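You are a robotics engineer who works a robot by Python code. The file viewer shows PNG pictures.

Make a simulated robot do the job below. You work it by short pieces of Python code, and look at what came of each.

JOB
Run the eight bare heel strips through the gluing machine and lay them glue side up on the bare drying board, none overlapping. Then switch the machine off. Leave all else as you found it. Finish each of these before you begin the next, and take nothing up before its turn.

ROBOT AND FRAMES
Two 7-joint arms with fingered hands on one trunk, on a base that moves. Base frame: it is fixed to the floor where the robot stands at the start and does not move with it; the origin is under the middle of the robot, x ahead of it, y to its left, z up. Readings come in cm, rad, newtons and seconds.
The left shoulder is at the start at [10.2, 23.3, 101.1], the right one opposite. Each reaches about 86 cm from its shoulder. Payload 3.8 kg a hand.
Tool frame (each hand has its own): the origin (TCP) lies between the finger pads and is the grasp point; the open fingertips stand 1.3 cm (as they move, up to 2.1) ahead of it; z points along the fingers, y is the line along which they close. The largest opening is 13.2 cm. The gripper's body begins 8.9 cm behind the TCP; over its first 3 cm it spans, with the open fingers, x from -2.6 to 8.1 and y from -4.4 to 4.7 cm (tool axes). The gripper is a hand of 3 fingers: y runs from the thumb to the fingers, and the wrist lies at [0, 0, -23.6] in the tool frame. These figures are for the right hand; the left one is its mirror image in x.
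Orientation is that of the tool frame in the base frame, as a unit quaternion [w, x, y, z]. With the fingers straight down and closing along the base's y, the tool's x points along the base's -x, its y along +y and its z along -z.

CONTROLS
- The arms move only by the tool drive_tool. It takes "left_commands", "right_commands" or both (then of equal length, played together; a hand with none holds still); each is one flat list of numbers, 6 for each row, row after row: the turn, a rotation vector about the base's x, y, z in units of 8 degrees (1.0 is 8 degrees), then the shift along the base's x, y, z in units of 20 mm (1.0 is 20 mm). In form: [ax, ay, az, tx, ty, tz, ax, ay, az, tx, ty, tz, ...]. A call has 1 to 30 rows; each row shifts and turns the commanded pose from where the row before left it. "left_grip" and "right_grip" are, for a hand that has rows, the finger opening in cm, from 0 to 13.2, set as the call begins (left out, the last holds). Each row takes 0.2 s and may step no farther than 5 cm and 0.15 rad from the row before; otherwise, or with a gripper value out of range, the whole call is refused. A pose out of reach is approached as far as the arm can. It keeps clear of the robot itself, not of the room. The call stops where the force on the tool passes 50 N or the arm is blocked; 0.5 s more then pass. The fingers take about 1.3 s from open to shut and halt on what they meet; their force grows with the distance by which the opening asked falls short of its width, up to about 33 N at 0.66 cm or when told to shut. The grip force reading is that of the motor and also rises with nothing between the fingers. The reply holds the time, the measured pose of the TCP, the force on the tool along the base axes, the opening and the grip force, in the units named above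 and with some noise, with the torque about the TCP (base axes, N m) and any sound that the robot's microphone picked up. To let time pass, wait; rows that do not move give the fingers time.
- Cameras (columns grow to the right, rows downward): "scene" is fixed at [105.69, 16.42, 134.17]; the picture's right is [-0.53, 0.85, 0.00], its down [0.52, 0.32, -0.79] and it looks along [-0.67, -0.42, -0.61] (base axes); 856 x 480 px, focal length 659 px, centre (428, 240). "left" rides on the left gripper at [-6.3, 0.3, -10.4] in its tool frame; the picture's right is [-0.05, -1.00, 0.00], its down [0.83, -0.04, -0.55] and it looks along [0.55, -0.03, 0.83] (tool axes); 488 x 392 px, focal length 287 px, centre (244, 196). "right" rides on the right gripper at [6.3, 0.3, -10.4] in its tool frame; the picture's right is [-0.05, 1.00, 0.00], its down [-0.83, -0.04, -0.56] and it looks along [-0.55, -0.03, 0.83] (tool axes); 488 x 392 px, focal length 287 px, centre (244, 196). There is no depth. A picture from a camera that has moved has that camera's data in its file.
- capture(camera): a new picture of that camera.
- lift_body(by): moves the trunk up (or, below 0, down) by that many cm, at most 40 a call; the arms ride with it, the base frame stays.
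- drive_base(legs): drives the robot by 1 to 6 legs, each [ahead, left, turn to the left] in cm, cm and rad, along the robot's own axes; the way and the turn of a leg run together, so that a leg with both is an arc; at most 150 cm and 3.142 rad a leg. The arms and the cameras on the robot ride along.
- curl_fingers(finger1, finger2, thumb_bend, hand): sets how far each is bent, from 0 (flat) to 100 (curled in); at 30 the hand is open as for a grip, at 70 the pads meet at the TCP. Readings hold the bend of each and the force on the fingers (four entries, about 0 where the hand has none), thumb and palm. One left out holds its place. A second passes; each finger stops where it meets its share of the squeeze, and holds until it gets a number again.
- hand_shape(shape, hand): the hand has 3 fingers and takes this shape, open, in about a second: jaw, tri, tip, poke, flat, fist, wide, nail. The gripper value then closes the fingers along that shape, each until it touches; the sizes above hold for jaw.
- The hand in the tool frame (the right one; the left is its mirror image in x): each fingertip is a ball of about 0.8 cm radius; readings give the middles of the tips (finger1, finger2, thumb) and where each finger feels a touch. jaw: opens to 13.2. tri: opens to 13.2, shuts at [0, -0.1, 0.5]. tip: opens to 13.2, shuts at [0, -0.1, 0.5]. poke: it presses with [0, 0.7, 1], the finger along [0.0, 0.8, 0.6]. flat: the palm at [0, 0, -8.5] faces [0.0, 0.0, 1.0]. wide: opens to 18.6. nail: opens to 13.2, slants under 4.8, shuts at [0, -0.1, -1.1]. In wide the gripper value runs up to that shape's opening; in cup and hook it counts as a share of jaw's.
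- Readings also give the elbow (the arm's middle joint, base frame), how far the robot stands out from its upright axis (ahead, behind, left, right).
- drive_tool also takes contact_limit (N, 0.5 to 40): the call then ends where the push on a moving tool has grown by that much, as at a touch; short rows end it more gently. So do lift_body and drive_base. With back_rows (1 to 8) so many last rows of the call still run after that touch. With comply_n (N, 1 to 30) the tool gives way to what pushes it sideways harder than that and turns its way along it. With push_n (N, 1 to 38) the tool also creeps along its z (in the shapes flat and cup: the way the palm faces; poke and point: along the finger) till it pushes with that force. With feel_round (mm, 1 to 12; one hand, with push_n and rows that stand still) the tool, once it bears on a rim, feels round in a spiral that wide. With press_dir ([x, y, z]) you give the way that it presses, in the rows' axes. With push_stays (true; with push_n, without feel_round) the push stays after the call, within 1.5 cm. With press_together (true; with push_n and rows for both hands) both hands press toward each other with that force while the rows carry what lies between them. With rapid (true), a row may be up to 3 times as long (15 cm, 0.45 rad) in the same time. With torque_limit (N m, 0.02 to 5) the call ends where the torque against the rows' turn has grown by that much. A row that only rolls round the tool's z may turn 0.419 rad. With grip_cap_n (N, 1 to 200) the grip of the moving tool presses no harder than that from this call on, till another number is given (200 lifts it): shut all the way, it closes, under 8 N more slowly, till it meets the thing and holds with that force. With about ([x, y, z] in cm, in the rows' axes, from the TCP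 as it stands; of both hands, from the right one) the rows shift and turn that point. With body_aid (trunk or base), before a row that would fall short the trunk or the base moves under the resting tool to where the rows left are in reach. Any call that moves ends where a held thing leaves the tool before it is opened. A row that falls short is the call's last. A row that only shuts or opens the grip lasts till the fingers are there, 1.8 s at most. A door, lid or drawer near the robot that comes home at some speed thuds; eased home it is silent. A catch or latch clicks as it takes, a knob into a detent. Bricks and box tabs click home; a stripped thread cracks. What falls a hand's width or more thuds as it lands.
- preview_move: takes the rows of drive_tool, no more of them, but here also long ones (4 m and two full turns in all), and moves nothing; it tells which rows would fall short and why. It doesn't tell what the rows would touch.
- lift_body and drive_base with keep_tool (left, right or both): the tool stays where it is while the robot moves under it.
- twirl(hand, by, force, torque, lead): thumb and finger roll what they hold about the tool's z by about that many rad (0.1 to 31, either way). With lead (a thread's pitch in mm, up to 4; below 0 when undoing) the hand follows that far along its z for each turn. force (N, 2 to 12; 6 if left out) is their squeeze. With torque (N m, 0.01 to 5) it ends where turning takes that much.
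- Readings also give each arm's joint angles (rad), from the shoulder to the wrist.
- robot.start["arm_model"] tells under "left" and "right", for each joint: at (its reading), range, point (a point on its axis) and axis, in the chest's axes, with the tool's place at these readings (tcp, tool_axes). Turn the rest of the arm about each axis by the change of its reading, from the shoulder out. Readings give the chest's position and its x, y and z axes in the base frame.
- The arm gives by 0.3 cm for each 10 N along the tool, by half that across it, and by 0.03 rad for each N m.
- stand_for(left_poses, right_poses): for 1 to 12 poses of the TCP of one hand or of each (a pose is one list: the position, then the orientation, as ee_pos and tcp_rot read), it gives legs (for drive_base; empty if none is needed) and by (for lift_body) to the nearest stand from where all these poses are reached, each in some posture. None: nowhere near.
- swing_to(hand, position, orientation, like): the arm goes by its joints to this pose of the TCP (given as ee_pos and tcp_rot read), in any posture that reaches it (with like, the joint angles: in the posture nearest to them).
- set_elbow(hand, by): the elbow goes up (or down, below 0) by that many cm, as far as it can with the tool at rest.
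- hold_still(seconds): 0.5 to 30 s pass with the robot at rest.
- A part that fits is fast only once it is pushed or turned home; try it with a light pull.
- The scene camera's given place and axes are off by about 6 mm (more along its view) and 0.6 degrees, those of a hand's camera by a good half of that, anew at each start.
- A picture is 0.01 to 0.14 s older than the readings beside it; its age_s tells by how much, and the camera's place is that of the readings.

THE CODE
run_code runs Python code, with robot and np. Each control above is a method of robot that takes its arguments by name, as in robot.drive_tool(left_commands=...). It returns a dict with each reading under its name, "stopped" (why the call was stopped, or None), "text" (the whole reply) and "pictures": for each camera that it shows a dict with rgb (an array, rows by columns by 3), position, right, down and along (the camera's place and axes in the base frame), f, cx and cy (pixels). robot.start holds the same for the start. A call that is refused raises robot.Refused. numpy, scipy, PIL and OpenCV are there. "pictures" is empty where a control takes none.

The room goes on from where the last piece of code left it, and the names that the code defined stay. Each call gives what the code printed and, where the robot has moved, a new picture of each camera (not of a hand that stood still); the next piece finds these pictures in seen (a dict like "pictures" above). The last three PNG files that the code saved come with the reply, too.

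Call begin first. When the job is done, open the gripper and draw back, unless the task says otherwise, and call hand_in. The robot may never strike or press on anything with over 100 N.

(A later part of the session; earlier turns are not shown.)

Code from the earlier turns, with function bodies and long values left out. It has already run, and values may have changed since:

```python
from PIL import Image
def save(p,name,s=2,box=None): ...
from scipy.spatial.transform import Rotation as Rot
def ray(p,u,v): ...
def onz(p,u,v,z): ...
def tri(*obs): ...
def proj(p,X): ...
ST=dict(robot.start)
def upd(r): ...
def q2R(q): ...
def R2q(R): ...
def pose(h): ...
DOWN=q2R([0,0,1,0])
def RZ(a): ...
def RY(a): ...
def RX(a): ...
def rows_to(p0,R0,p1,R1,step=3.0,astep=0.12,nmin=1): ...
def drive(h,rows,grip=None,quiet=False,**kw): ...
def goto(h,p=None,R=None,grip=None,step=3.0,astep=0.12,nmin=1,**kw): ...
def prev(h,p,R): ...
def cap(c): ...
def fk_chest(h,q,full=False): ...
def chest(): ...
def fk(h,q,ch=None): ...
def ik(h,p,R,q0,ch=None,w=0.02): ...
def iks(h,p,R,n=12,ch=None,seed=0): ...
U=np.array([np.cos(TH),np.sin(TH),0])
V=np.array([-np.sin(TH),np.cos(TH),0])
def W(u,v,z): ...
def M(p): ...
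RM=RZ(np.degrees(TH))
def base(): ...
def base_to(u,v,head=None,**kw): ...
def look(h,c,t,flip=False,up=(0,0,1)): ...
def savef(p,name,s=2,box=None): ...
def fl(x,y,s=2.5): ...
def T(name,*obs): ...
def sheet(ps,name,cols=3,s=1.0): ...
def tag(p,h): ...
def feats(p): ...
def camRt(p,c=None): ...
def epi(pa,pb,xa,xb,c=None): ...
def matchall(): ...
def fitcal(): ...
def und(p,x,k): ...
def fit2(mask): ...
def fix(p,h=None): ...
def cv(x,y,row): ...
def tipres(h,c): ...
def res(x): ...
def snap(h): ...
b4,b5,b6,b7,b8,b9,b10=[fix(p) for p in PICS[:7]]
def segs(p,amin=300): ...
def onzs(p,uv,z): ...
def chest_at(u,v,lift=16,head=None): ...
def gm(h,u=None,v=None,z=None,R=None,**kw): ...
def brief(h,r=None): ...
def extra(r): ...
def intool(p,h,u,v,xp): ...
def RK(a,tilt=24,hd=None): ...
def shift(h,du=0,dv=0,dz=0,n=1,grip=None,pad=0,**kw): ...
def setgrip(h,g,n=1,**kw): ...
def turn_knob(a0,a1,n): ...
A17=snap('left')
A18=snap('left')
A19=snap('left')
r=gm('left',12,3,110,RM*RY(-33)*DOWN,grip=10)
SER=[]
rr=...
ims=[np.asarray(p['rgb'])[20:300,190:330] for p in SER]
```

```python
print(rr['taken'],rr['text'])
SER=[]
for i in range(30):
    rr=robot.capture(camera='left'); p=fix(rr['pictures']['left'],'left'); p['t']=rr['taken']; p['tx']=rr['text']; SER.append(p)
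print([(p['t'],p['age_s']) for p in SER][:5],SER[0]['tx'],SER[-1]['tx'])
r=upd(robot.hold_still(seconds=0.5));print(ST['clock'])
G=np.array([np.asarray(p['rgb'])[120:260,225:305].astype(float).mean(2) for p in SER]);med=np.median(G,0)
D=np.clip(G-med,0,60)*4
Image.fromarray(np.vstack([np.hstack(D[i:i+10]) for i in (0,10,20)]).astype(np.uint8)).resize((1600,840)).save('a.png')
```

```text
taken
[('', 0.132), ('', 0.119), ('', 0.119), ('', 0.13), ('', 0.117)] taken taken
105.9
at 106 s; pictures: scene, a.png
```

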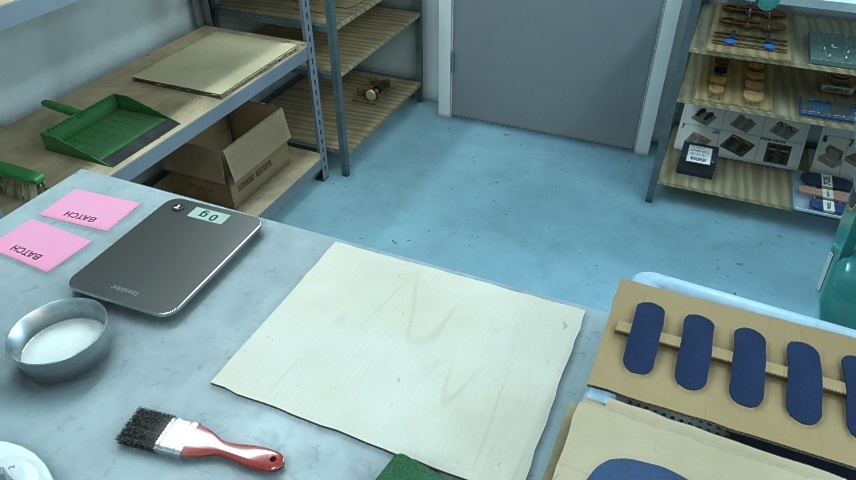

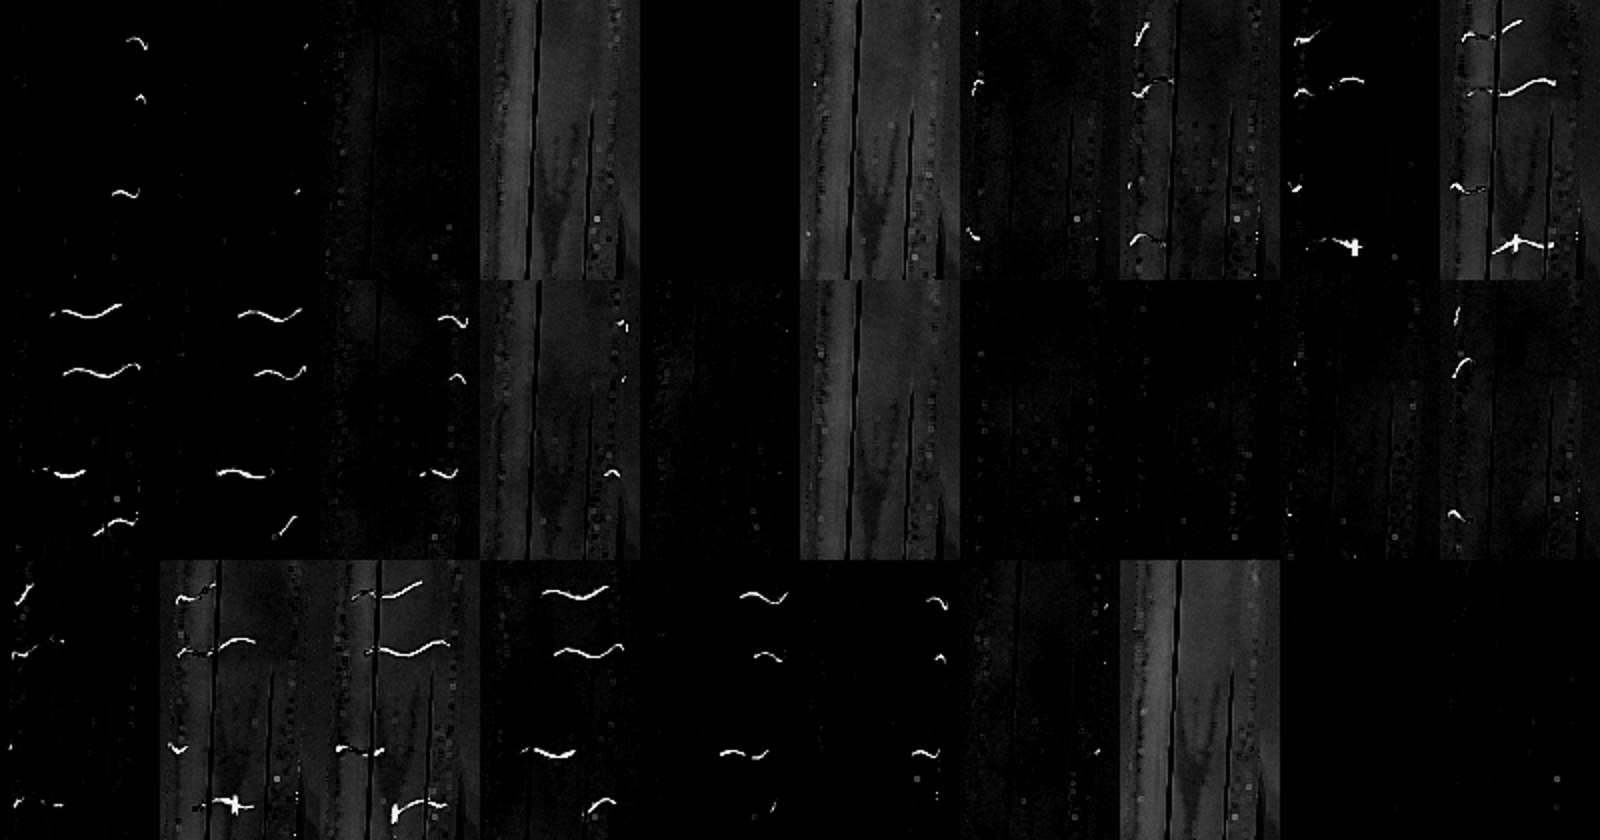

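```python
def Rzy(z,y):
    z=np.array(z,float);z/=np.linalg.norm(z);y=np.array(y,float);y-=z*(y@z);y/=np.linalg.norm(y)
    return RM*Rot.from_matrix(np.array([np.cross(y,z),y,z]).T)
RC=Rzy([0,-1,0],[0,0,1])
print('catch')
for o in iks('left',W(8.5,10.8,98.3),RC,10,chest_at(-36,-12))[:6]: print(round(o[0],2),o[1],M(o[2]))
RL=Rzy([1,0,-1],[0,0,-1])
for bu,bv,lf in [(-42,-95,16),(-42,-105,16),(-46,-105,8)]:
  for uu,vv in [(19,-77),(6,-99)]:
    print('lay',bu,bv,lf,uu,vv)
    for o in iks('left',W(uu,vv,77.5),RL,8,chest_at(bu,bv,lf))[:3]: print('  ',round(o[0],2),o[1],M(o[2]))
print(ST['left_joint angles'])
```

```text
catch
0.75 [ 0.87  1.35 -1.03  1.49  0.03  1.26  1.12] [-17.92  40.72 110.84]
0.74 [ 0.7   1.26 -0.72  1.48 -0.15  1.27  1.28] [-19.4   40.48 107.23]
0.68 [ 0.56  1.11 -0.4   1.47 -0.4   1.32  1.47] [-20.75  39.1  102.44]
0.45 [ 0.49  0.75  0.08  1.47  2.28 -1.56 -1.35] [-21.05  32.83  93.95]
0.11 [ 0.59  0.4   0.49  1.48  1.91 -1.9  -1.15] [-18.14  24.02  89.59]
0.02 [ 1.24  1.4  -1.58  1.5  -2.84 -1.3  -2.24] [-15.08  39.79 115.91]
lay -42 -95 16 19 -77
   0.85 [ 1.    0.81 -1.09  1.66  0.3  -1.06 -1.85] [-15.26 -53.72 100.91]
   0.85 [ 1.06  0.84 -1.18  1.66  0.31 -1.04 -1.78] [-14.34 -53.56 102.52]
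   0.75 [ 0.73  0.59 -0.65  1.65  0.18 -1.14 -2.25] [-20.14 -57.23  93.06]
lay -42 -95 16 6 -99
   0.48 [ 0.68  0.08 -0.88  1.71 -0.3  -1.52 -2.08] [-23.43 -72.78  87.48]
   0.46 [ 1.27  0.34 -1.49  1.73  0.24 -1.54 -1.36] [ -9.47 -69.82 100.67]
   0.45 [ 0.78  0.16 -0.99  1.72 -0.19 -1.56 -1.94] [-20.28 -71.1   89.24]
lay -42 -105 16 19 -77
   0.85 [ 0.77  0.93 -0.81  1.66  0.38 -0.92 -2.13] [-20.92 -58.96  99.78]
   0.84 [ 0.91  1.02 -1.04  1.67  0.39 -0.86 -1.94] [-18.95 -58.09 103.5 ]
   0.84 [ 0.91  1.02 -1.05  1.67  0.39 -0.86 -1.93] [-18.89 -58.07 103.6 ]
lay -42 -105 16 6 -99
   0.55 [ 0.49  0.25 -0.71  1.95 -0.25 -1.46 -2.26] [-27.95 -76.02  85.87]
   0.52 [ 0.58  0.35 -0.81  1.95 -0.18 -1.49 -2.12] [-25.15 -73.68  87.47]
   0.49 [ 0.73  0.48 -0.99  1.96 -0.07 -1.51 -1.9 ] [-20.68 -71.    90.84]
lay -46 -105 8 19 -77
   0.74 [ 0.98  1.04 -0.65  1.78  0.54 -1.08 -2.22] [-20.82 -58.    94.12]
   0.73 [ 1.15  1.16 -0.93  1.78  0.58 -0.98 -2.03] [-19.31 -56.86  99.01]
   0.73 [ 1.16  1.17 -0.95  1.79  0.58 -0.97 -2.02] [-19.19 -56.82  99.39]
lay -46 -105 8 6 -99
   0.39 [ 1.4   0.74 -1.29  2.11  0.34 -1.61 -1.51] [-11.21 -69.14  95.87]
   0.31 [ 0.78  0.25 -0.58  2.08 -0.17 -1.7  -2.37] [-25.1  -77.86  78.69]
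   0.3 [ 1.08  0.58 -0.93  2.1   0.14 -1.7  -1.88] [-16.64 -70.63  86.82]
[1.379, 1.368, -0.635, 2.208, -1.798, 1.639, -0.459]
at 106 s; pictures: none, as the robot has not moved
```

```python
r=gm('left',8,10,114,grip=4)
r=base_to(-37,-13)
r=gm('left',8.5,22,106,RC)
print(ST['left_joint angles'])
r=gm('left',8.5,15,98.5,RC)
print(ST['left_joint angles'],ST['left_fingertips'])
A20=snap('left'); save(A20,'a.png',2.5)
```

```text
left t 109.0 M [  8.     9.89 114.18] z [ 0.54  0.   -0.84] y [0. 1. 0.] F [ 0.5  0.4 -0.6] gap 5.4 gF 0.0 elb [-23.  32. 124.] stop None
base [-37.1  -12.83   0.  ] 0.138 stop None t 110.9
left t 116.1 M [  8.46  21.9  106.16] z [ 0. -1.  0.] y [0. 0. 1.] F [-0.6  0.9 -0.3] gap 3.94 gF 0.0 elb [-17.  39. 121.] stop None
[1.649, 1.47, -2.075, 1.19, -2.67, -1.714, -2.175]
left t 117.4 M [ 8.54 14.72 98.38] z [ 0. -1.  0.] y [-0.  0.  1.] F [-0.2  0.3  0.4] gap 3.94 gF 0.2 elb [-13.  37. 118.] stop None
[1.529, 1.326, -2.066, 1.292, -2.632, -1.532, -2.363] [[-1.21, 2.72, 0.61], [1.22, 2.82, 0.67], [-0.07, -2.82, 0.36]]
at 118 s; pictures: scene, right, left, a.png
```

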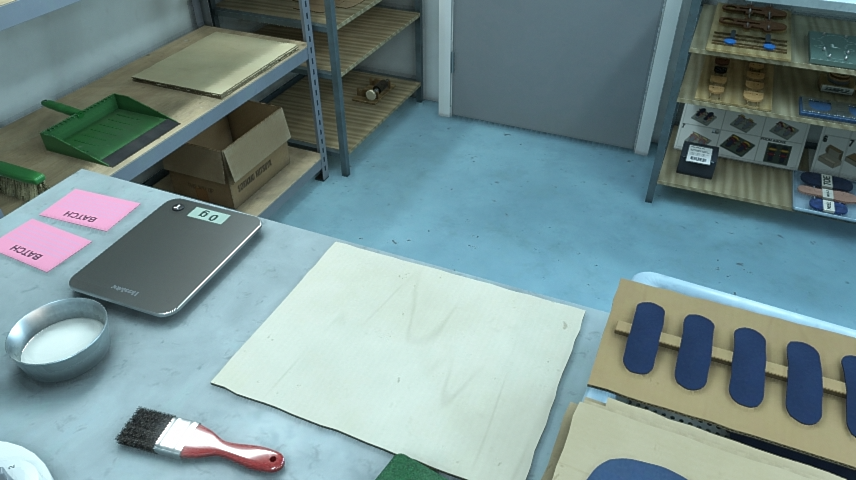

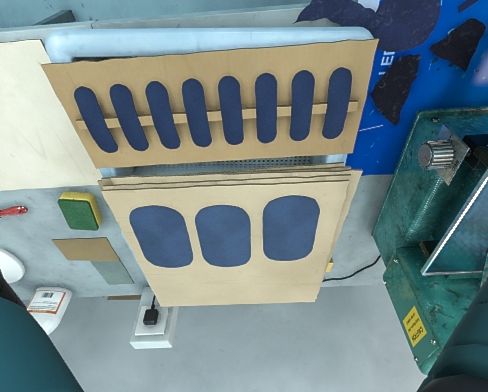

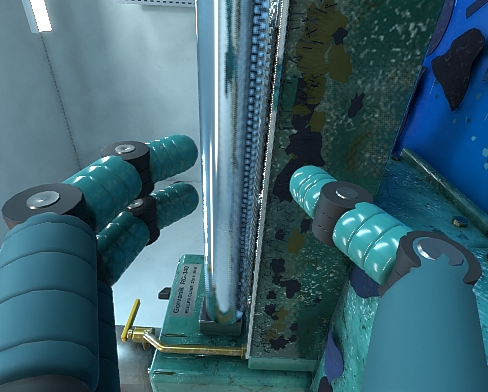

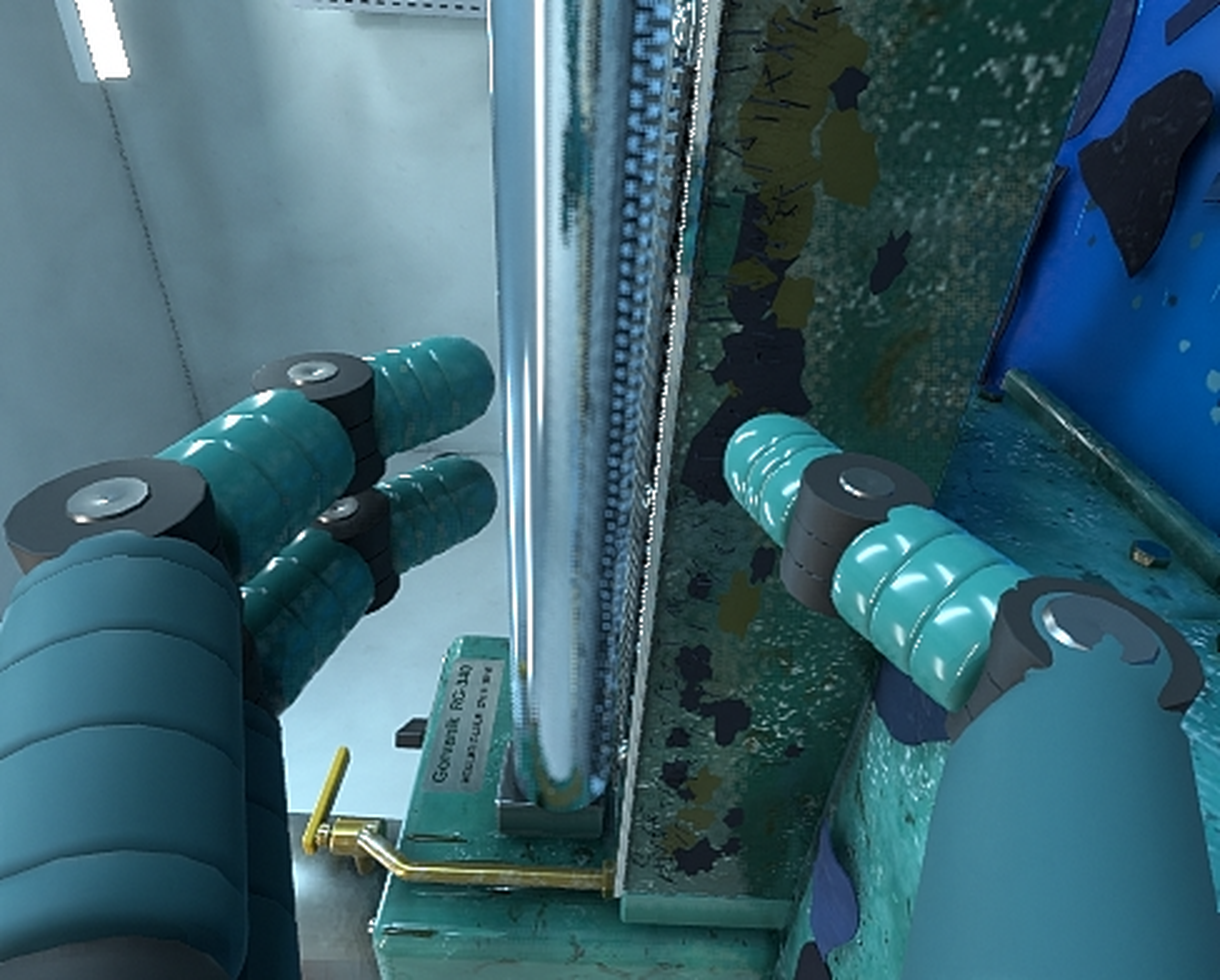

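```python
r=gm('left',4,22,104)
r=gm('left',-4,26,120)
def swing(h,p,R,like=None):
    kw={} if like is None else {'like':[float(x) for x in like]}
    r=upd(robot.swing_to(hand=h,position=[float(x) for x in p],orientation=R2q(R),**kw));extra(r);brief(h);print('   q',ST[h+'_joint angles']);return r
q,e=ik('left',W(-4,24,118),RC,np.array([0.8,1.35,-0.9,1.49,0.0,1.26,1.2]));print(q,e)
r=swing('left',W(-4,24,118),RC,q)
r=gm('left',8.5,20,104,RC)
r=gm('left',8.5,15,98.5,RC)
print(ST['left_joint angles'])
```

```text
left t 121.0 M [  4.1   22.1  104.01] z [ 0. -1.  0.] y [-0.  0.  1.] F [ 0.4 -0.3 -0.7] gap 3.94 gF 0.0 elb [-19.  41. 122.] stop None
left t 123.2 M [ -4.    26.17 119.97] z [ 0. -1. -0.] y [-0. -0.  1.] F [-0.1  0.4 -0.4] gap 3.94 gF 0.0 elb [-32.  42. 127.] stop None
[ 0.81  2.01 -0.99  1.63  0.37  1.68  1.19] 2.1655775379856416e-05
left t 131.3 M [ -3.97  23.98 118.05] z [-0. -1.  0.] y [0. 0. 1.] F [-0.5  0.2 -0.5] gap 3.94 gF 0.0 elb [-31.  42. 128.] stop None
   q [0.85, 2.009, -1.018, 1.634, 0.368, 1.682, 1.194]
left t 133.2 M [  8.38  20.06 103.76] z [-0. -1.  0.] y [0. 0. 1.] F [-0.   0.4  0.6] gap 3.94 gF 0.2 elb [-20.  41. 113.] stop None
left t 134.2 M [ 8.59 15.04 98.73] z [ 0. -1.  0.] y [0. 0. 1.] F [ 0.4 -0.7 -1.2] gap 3.94 gF 0.1 elb [-19.  40. 111.] stop None
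[0.908, 1.333, -1.025, 1.299, 0.028, 1.431, 1.161]
at 134 s; pictures: scene, left
```

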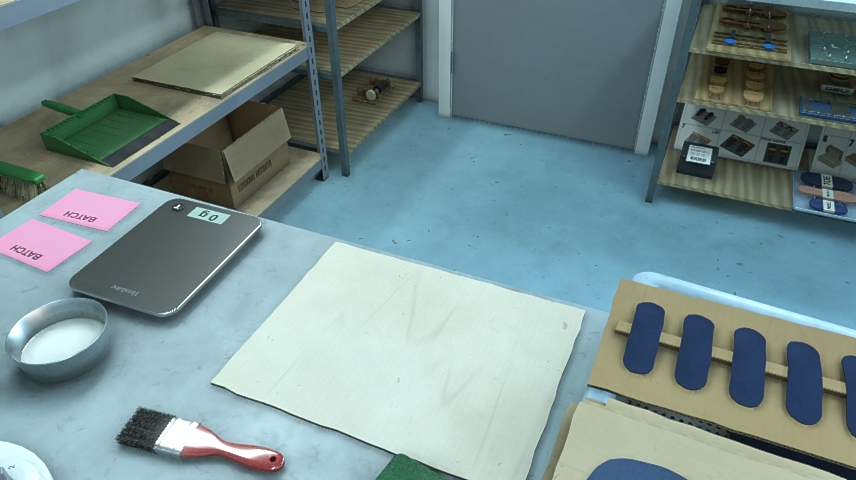

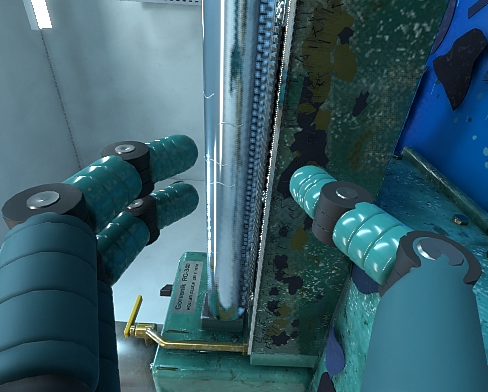

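```python
def settle(t=0.5):
    r=upd(robot.hold_still(seconds=t));extra(r);return r
def fine(h,p,R=None,tol=0.1,n=2):
    for i in range(n):
        settle();p0,R0=pose(h);R1=R0 if R is None else R
        if np.linalg.norm(p0-p)<tol and (R1*R0.inv()).magnitude()<0.012: break
        drive(h,rows_to(p0,R0,p,R1),quiet=True)
    else: settle()
    brief(h)
RP=RM*DOWN
r=upd(robot.hand_shape(shape='jaw',hand='right'))
r=gm('right',6,-30,104,RP,grip=4.0)
r=gm('right',8.5,-26.5,89,RP)
fine('right',W(8.5,-26.5,89),RP)
print(ST['right_joint angles'],ST['right_fingertips'])
B11=snap('right'); savef(B11,'a.png',2.5)
```

```text
right t 139.0 M [  6.1  -30.08 104.01] z [-0. -0. -1.] y [-0.01  1.   -0.  ] F [-0.4 -0.4  0. ] gap 4.55 gF 0.0 elb [ -8. -57. 124.] stop None
right t 140.7 M [  8.61 -26.37  89.1 ] z [-0.    0.01 -1.  ] y [0.   1.   0.01] F [ 0.6 -0.9  0.4] gap 3.9 gF 0.1 elb [ -5. -53. 116.] stop None
right t 142.3 M [  8.48 -26.53  89.  ] z [ 0. -0. -1.] y [ 0.  1. -0.] F [-0.3  0.7  0.6] gap 3.9 gF 0.1 elb [ -5. -53. 116.] stop None
[1.552, 0.977, -1.316, 1.843, 1.518, -1.443, -0.358] [[1.18, 2.69, 0.57], [-1.19, 2.69, 0.44], [-0.02, -2.93, 0.4]]
at 142 s; pictures: scene, right, a.png
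```

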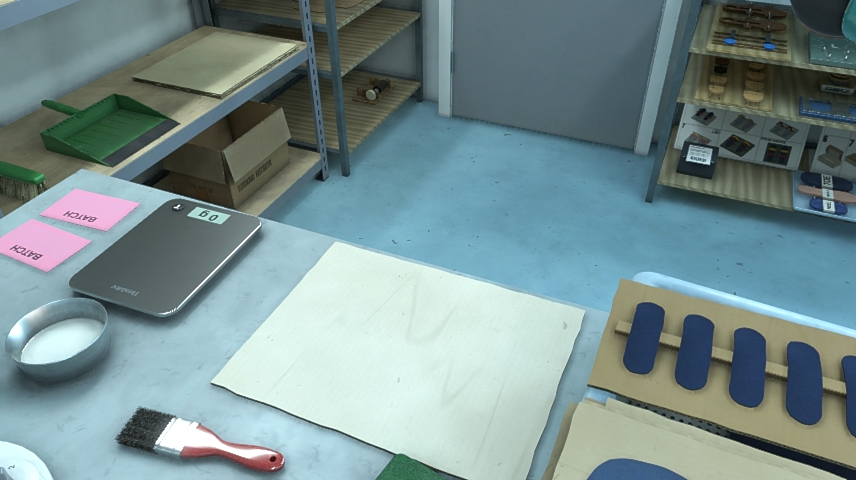

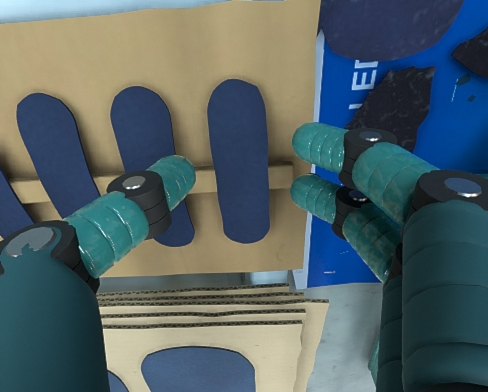

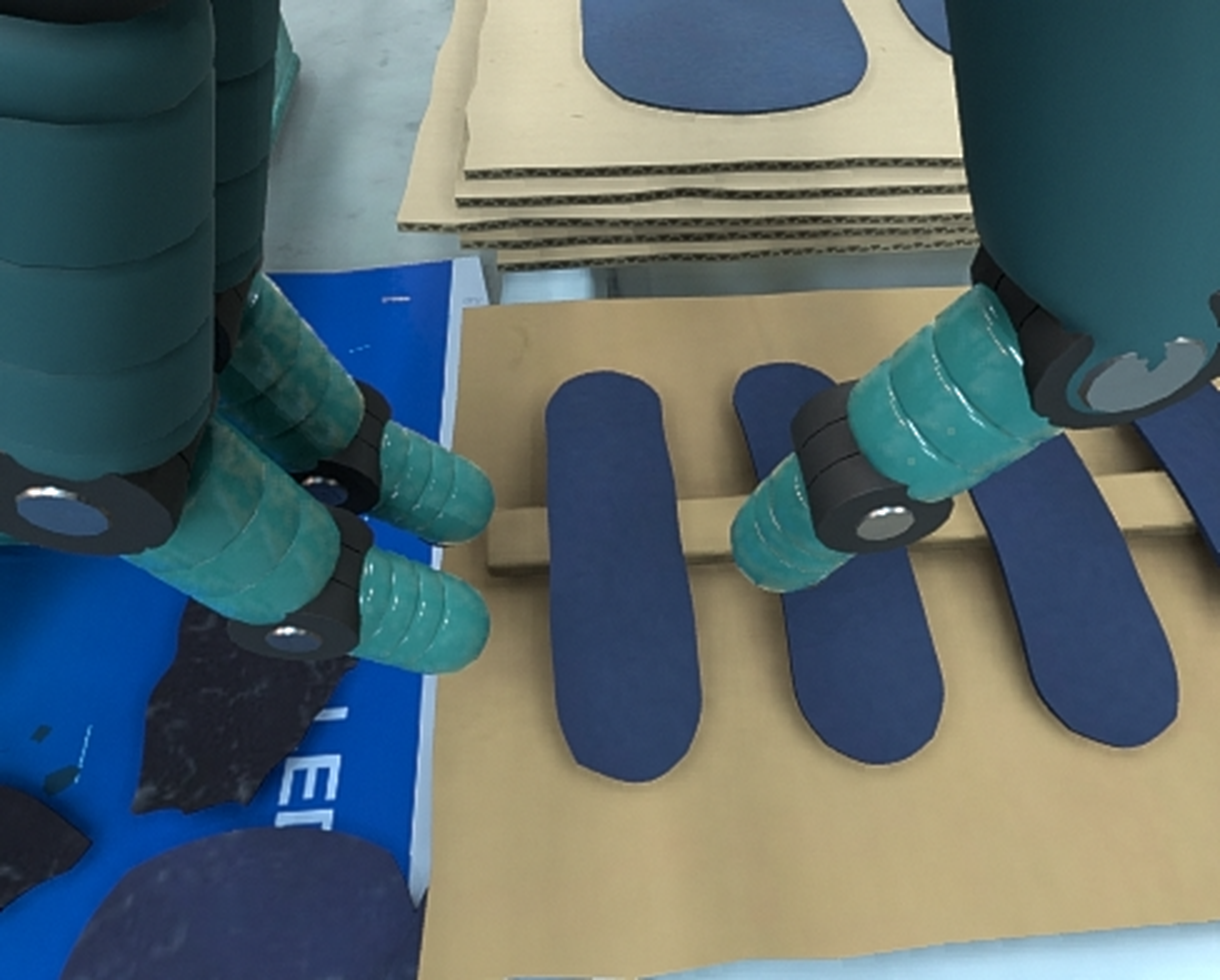

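```python
def px(p,a,b,z,s=2.5,flip=True):
    return M(onz(p,*(fl(a,b,s) if flip else (a/s,b/s)),z))
print('near end',px(B11,640,782,84.0),'far end',px(B11,605,371,84.0))
print('edges near',px(B11,553,690,84.25),px(B11,702,690,84.25),'at batten',px(B11,550,540,84.6),px(B11,684,530,84.6))
T('batten top near corner',(B11,*fl(487,563)),(b5,*fl(342,763)),(b4,*fl(317,637)))
T('batten top far corner',(B11,*fl(488,510)),(b5,*fl(343,712)),(b4,*fl(320,611)))
T('near end',(B11,*fl(640,782)),(b5,*fl(440,936)),(b4,*fl(375,750)))
T('far end',(B11,*fl(605,371)),(b5,*fl(446,556)),(b4,*fl(403,526)))
savef(b4,'a.png',8,(0,95,150,205))
```

```text
near end [  5.71 -27.04  84.  ] far end [ 16.68 -27.01  84.  ]
edges near [  7.56 -25.39  84.25] [  7.37 -28.46  84.25] at batten [ 10.93 -25.41  84.6 ] [ 11.01 -28.5   84.6 ]
batten top near corner [ 10.45 -23.98  84.82] [0.14, 0.05, 0.12]
batten top far corner [ 11.86 -23.88  84.72] [0.13, 0.07, 0.06]
near end [  5.74 -26.92  84.32] [0.14, 0.15, 0.05]
far end [ 16.57 -26.82  84.28] [0.21, 0.17, 0.05]
at 142 s; pictures: a.png
```

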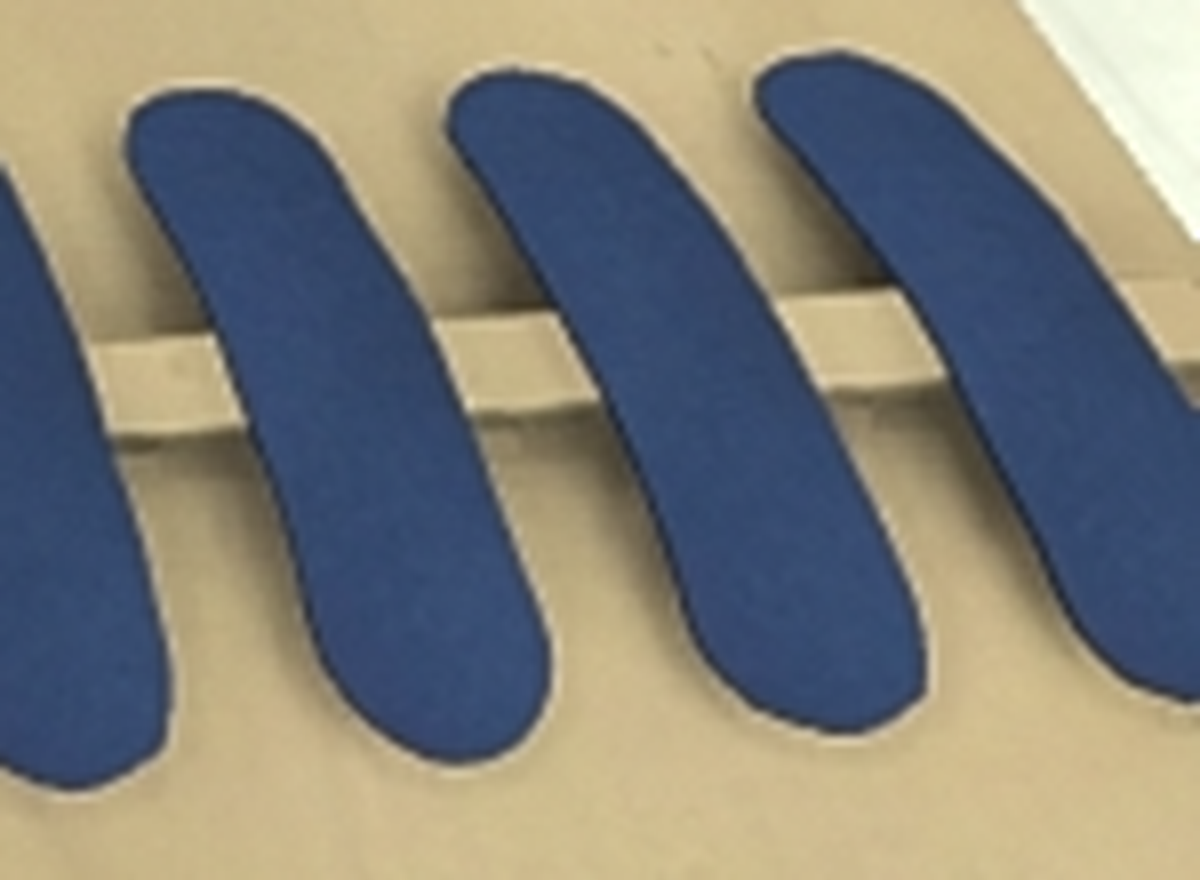

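```python
r=gm('right',8.3,-26.6,86.6,RP,grip=3.8)
fine('right',W(8.3,-26.6,86.6),RP)
B12=snap('right')
r=shift('right',dz=-2.4,n=16,contact_limit=2.0)
settle();brief('right');print(ST['right_finger forces'],ST['right_fingertips'])
B13=snap('right'); savef(B12,'a.png',4,(120,30,400,270));savef(B13,'b.png',4,(120,30,400,270))
```

```text
right t 145.1 M [  8.34 -26.63  86.47] z [-0.   -0.01 -1.  ] y [-0.01  1.   -0.01] F [-1.   0.1  0. ] gap 3.75 gF 0.0 elb [ -5. -53. 115.] stop None
right t 147.8 M [  8.24 -26.54  86.62] z [ 0. -0. -1.] y [ 0.  1. -0.] F [-0.3  0.  -0.2] gap 3.75 gF 0.1 elb [ -5. -53. 115.] stop None
   >> stopped in row 11 (right hand): the force on the tool changed by as much as was asked; the commanded pose now lies on the row's line, as far along as the tool got
right t 150.6 M [  8.33 -26.57  85.27] z [ 0. -0. -1.] y [ 0.  1. -0.] F [-0.7 -0.4  0.6] gap 3.83 gF 0.0 elb [ -5. -53. 115.] stop stopped in row 11 (right hand): the force on the tool changed by as much as was asked; the commanded pose now lies on the row's line, as far along as the tool got
right t 151.2 M [  8.42 -26.73  85.41] z [ 0. -0. -1.] y [ 0.  1. -0.] F [-0.4 -0.7  1.1] gap 3.83 gF 0.1 elb [ -5. -53. 115.] stop None
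[0.0, 0.0, 0.0, 0.0, 0.0, 0.0] [[1.18, 2.69, 0.57], [-1.19, 2.69, 0.44], [0.02, -2.83, 0.36]]
at 151 s; pictures: scene, right, a.png, b.png
```

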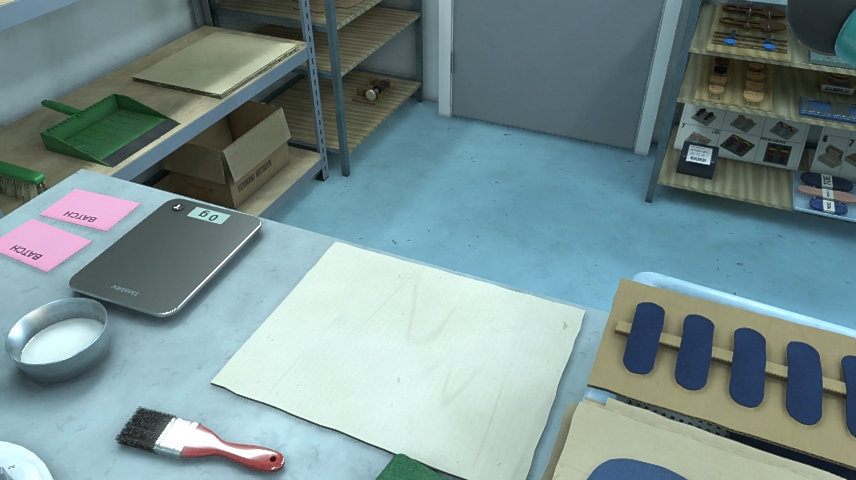

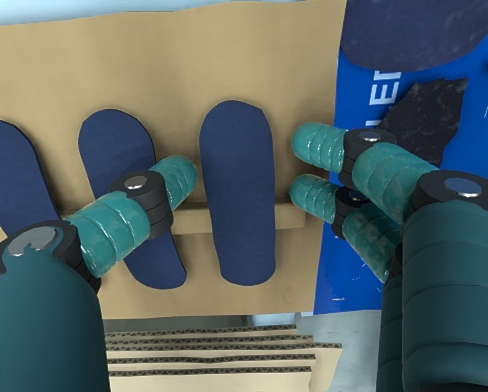

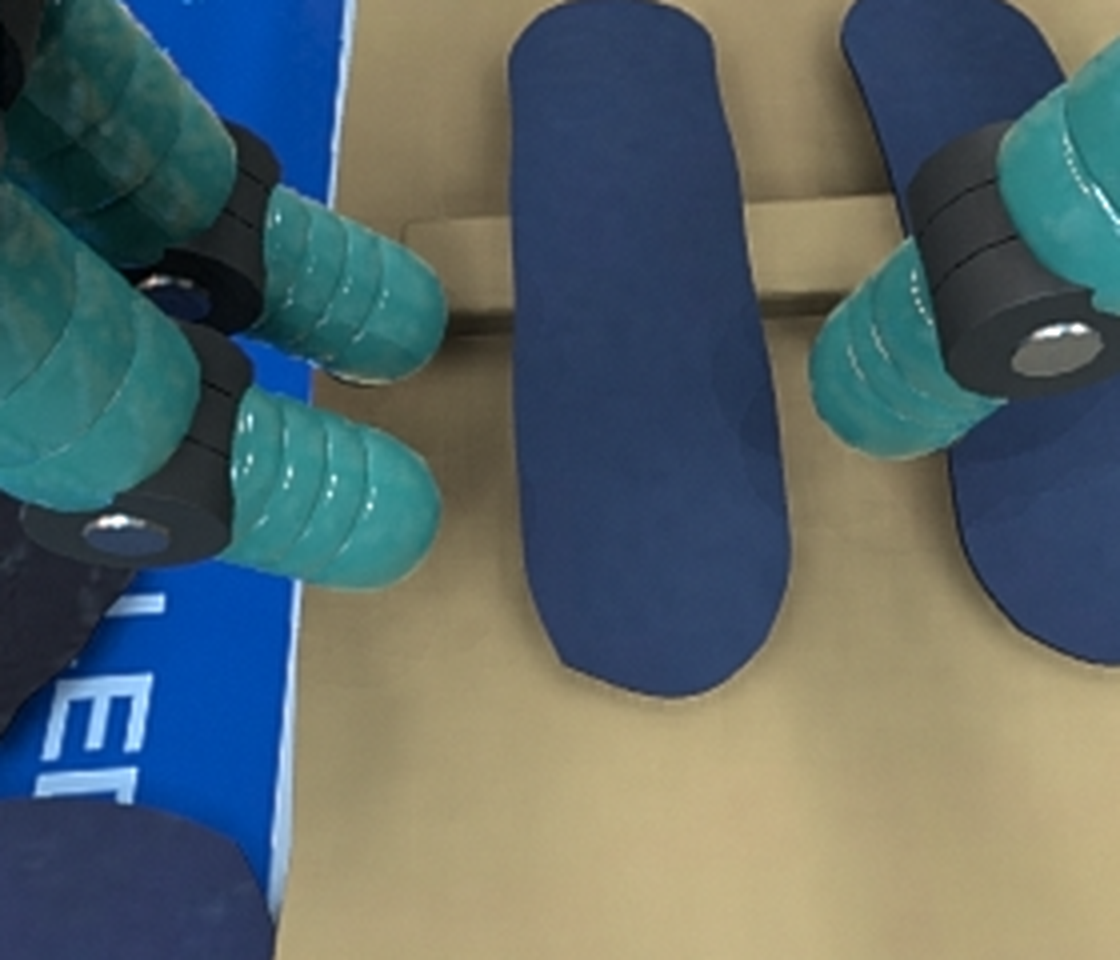

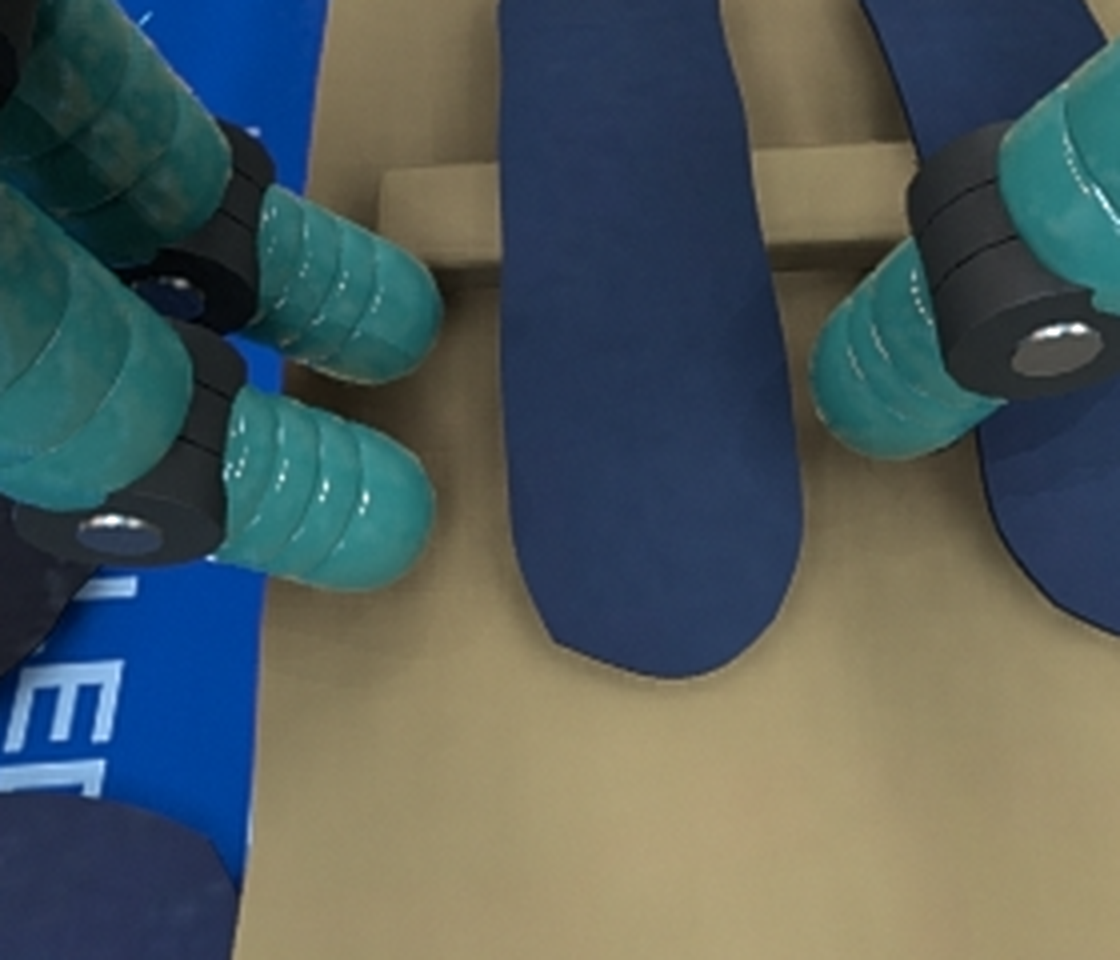

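```python
r=shift('right',dv=-0.15,dz=-0.08,n=1)
r=drive('right',[[0]*6]*4,grip=2.0,grip_cap_n=3)
print(ST['right_finger forces'],ST['right_fingertips'])
settle();brief('right');print(ST['right_finger forces'],ST['right_fingertips'])
B14=snap('right'); savef(B14,'a.png',4,(120,30,400,300))
```

```text
right t 153.8 M [  8.48 -26.69  85.35] z [ 0.01  0.   -1.  ] y [0. 1. 0.] F [0.3 0.2 1.3] gap 3.83 gF 0.0 elb [ -5. -53. 115.] stop None
right t 155.8 M [  8.34 -26.88  85.24] z [ 0. -0. -1.] y [ 0.  1. -0.] F [-0.4  0.1 -0.7] gap 2.11 gF 3.5 elb [ -5. -53. 115.] stop None
[0.0, 0.3, 0.1, 0.0, 0.0, 0.1] [[1.21, 1.8, 0.41], [-1.18, 1.69, 0.44], [0.0, -1.66, 0.29]]
right t 156.4 M [  8.35 -26.88  85.24] z [ 0. -0. -1.] y [ 0.  1. -0.] F [-0.2  0.5 -0.3] gap 1.99 gF 0.6 elb [ -5. -53. 115.] stop None
[0.1, 0.2, 0.0, 0.1, 0.1, 0.1] [[1.22, 1.7, 0.4], [-1.24, 1.54, 0.51], [-0.01, -1.58, 0.25]]
at 157 s; pictures: scene, right, a.png
```

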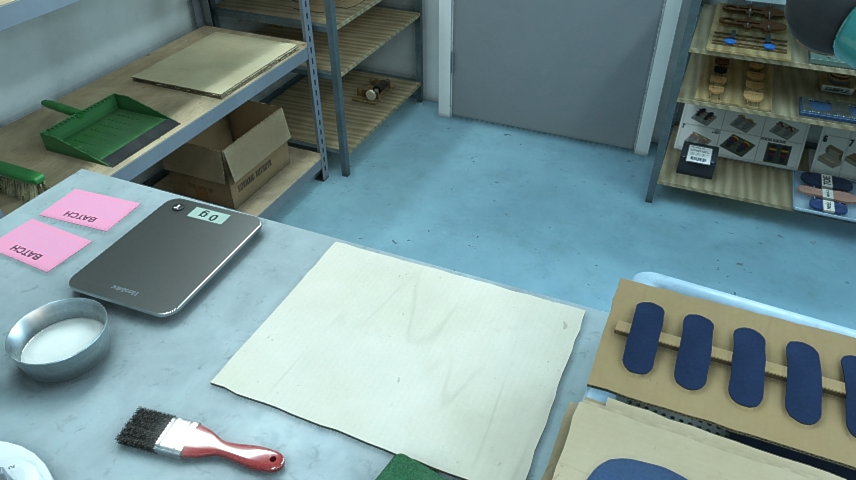

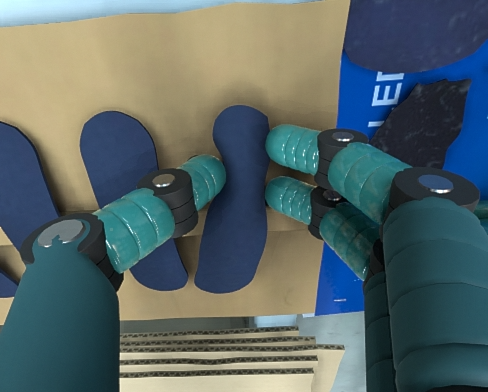

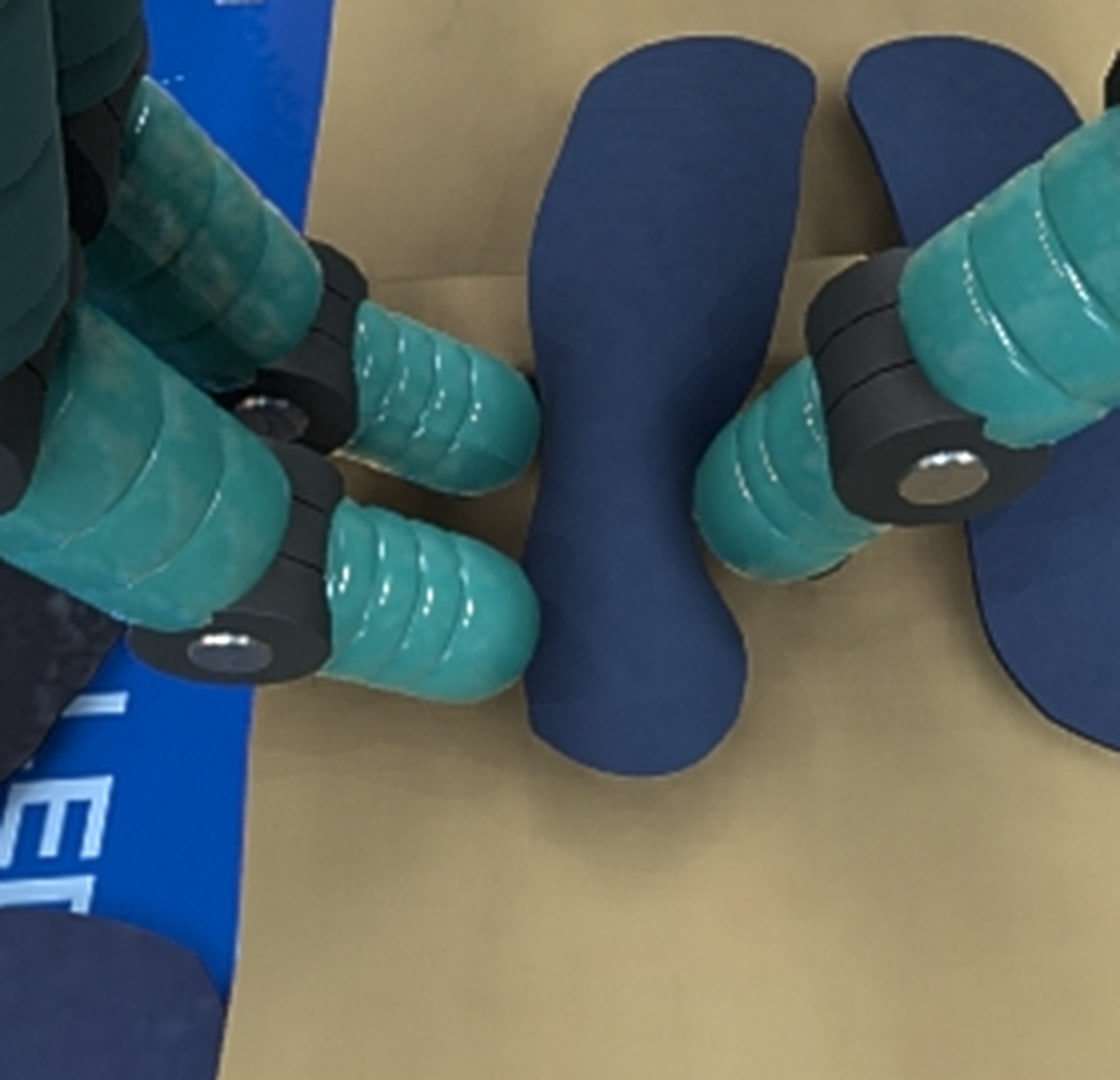

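```python
r=drive('right',[[0]*6]*3,grip=2.4)
print(ST['right_finger forces'],ST['right_fingertips'])
B15=snap('right')
r=shift('right',dz=3,n=6)
settle();brief('right');print(ST['right_finger forces'],ST['right_fingertips'])
B16=snap('right'); savef(B15,'a.png',3,(120,30,400,320));savef(B16,'b.png',3,(120,30,400,320))
```

```text
right t 160.0 M [  8.35 -26.86  85.26] z [ 0. -0. -1.] y [ 0.  1. -0.] F [-0.2  0.4  1.9] gap 2.48 gF 3.1 elb [ -5. -53. 115.] stop None
[0.0, 1.2, 0.0, 0.0, 0.0, 0.0] [[1.24, 1.85, 0.43], [-1.25, 1.79, 0.53], [-0.09, -1.95, 0.35]]
right t 161.8 M [  8.44 -26.71  88.25] z [ 0.01 -0.   -1.  ] y [ 0.  1. -0.] F [ 0.3 -0.3  0.3] gap 2.1 gF 0.6 elb [ -5. -53. 116.] stop None
right t 162.4 M [  8.43 -26.74  88.23] z [ 0. -0. -1.] y [ 0.  1. -0.] F [ 0.2  0.3 -0.5] gap 2.1 gF 1.2 elb [ -5. -53. 116.] stop None
[0.1, 0.0, 0.1, 0.0, 0.0, 0.0] [[1.18, 1.72, 0.43], [-1.16, 1.72, 0.49], [0.0, -1.98, 0.37]]
at 163 s; pictures: scene, right, a.png, b.png
```

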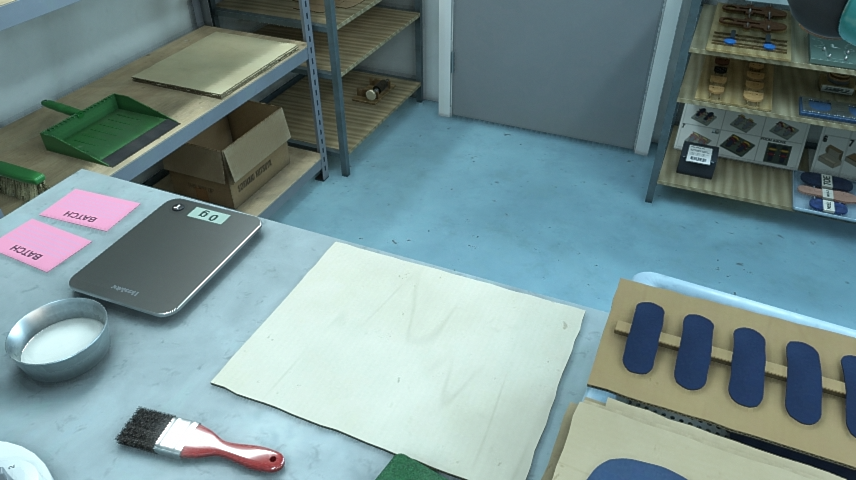

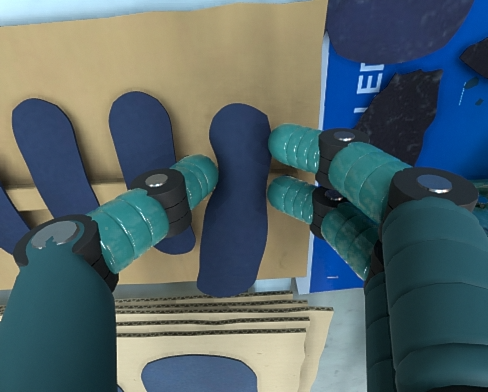

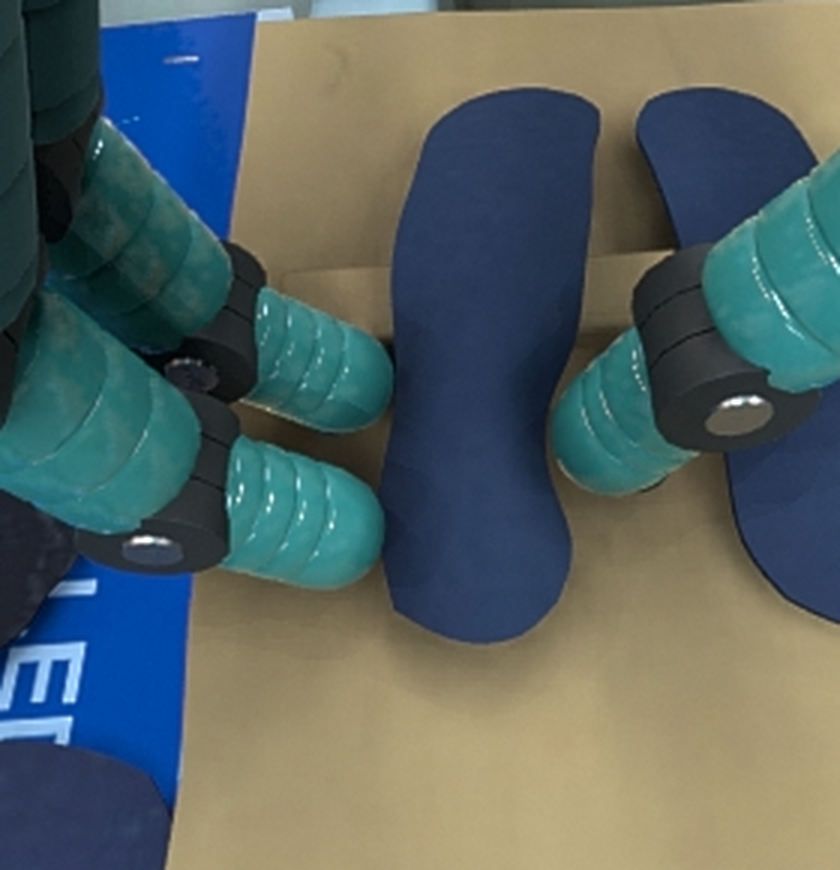

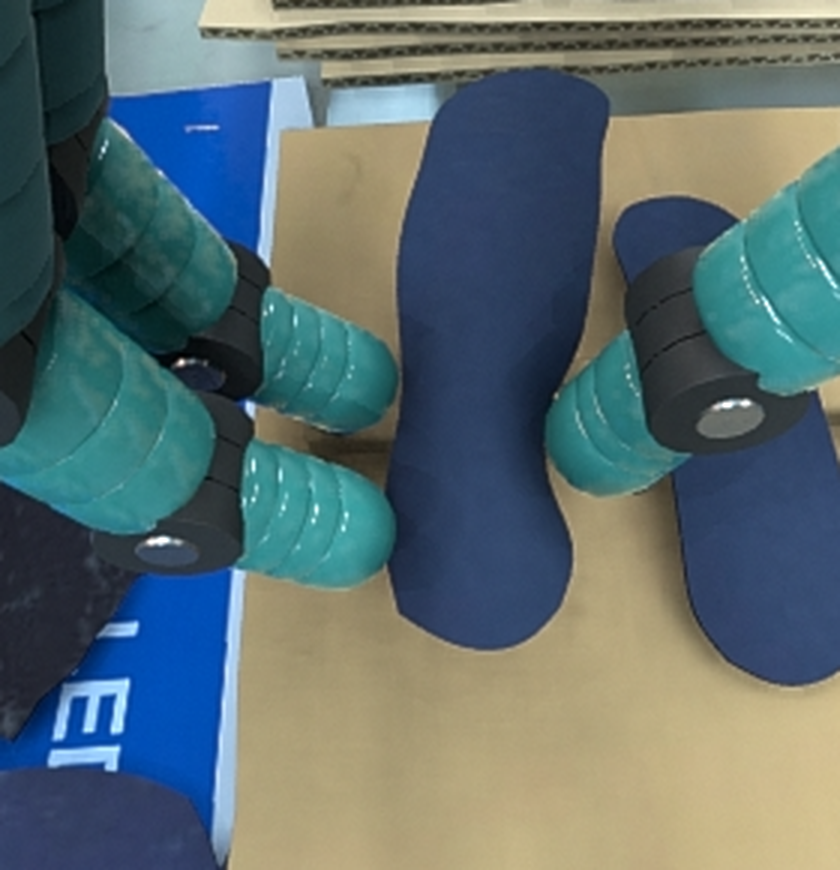

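```python
r=gm('right',8.5,-27,106,RP,step=2)
r=gm('right',8.5,-15,107,RP,step=2)
r=gm('left',8.5,16,108,RC,grip=9)
r=gm('left',6,3,108,RC)
A21=snap('left');B17=snap('right')
def saver(p,name,s=2,box=None,rot=-90):
    im=Image.fromarray(np.asarray(p['rgb']).astype(np.uint8))
    if box: im=im.crop(box)
    im=im.rotate(rot,expand=True); im.resize((int(im.width*s),int(im.height*s)),Image.LANCZOS).save(name)
saver(A21,'a.png',2.5)
```

```text
right t 166.8 M [  8.46 -27.16 106.22] z [-0. -0. -1.] y [-0.01  1.   -0.  ] F [-0.4 -0.6  0.4] gap 2.1 gF 0.6 elb [ -5. -53. 125.] stop None
right t 168.6 M [  8.64 -14.76 106.75] z [-0.  0. -1.] y [0.01 1.   0.  ] F [ 0.4 -0.3  0.7] gap 2.1 gF 0.5 elb [ -1. -42. 125.] stop None
left t 170.0 M [  8.35  16.16 108.15] z [-0. -1. -0.] y [-0. -0.  1.] F [0.  0.2 0.4] gap 8.84 gF 0.1 elb [-21.  41. 116.] stop None
left t 171.5 M [  6.02   2.89 108.  ] z [-0. -1.  0.] y [0. 0. 1.] F [ 0.5 -0.9  3.2] gap 8.83 gF 0.1 elb [-20.  40. 114.] stop None
at 172 s; pictures: scene, right, left, a.png
```

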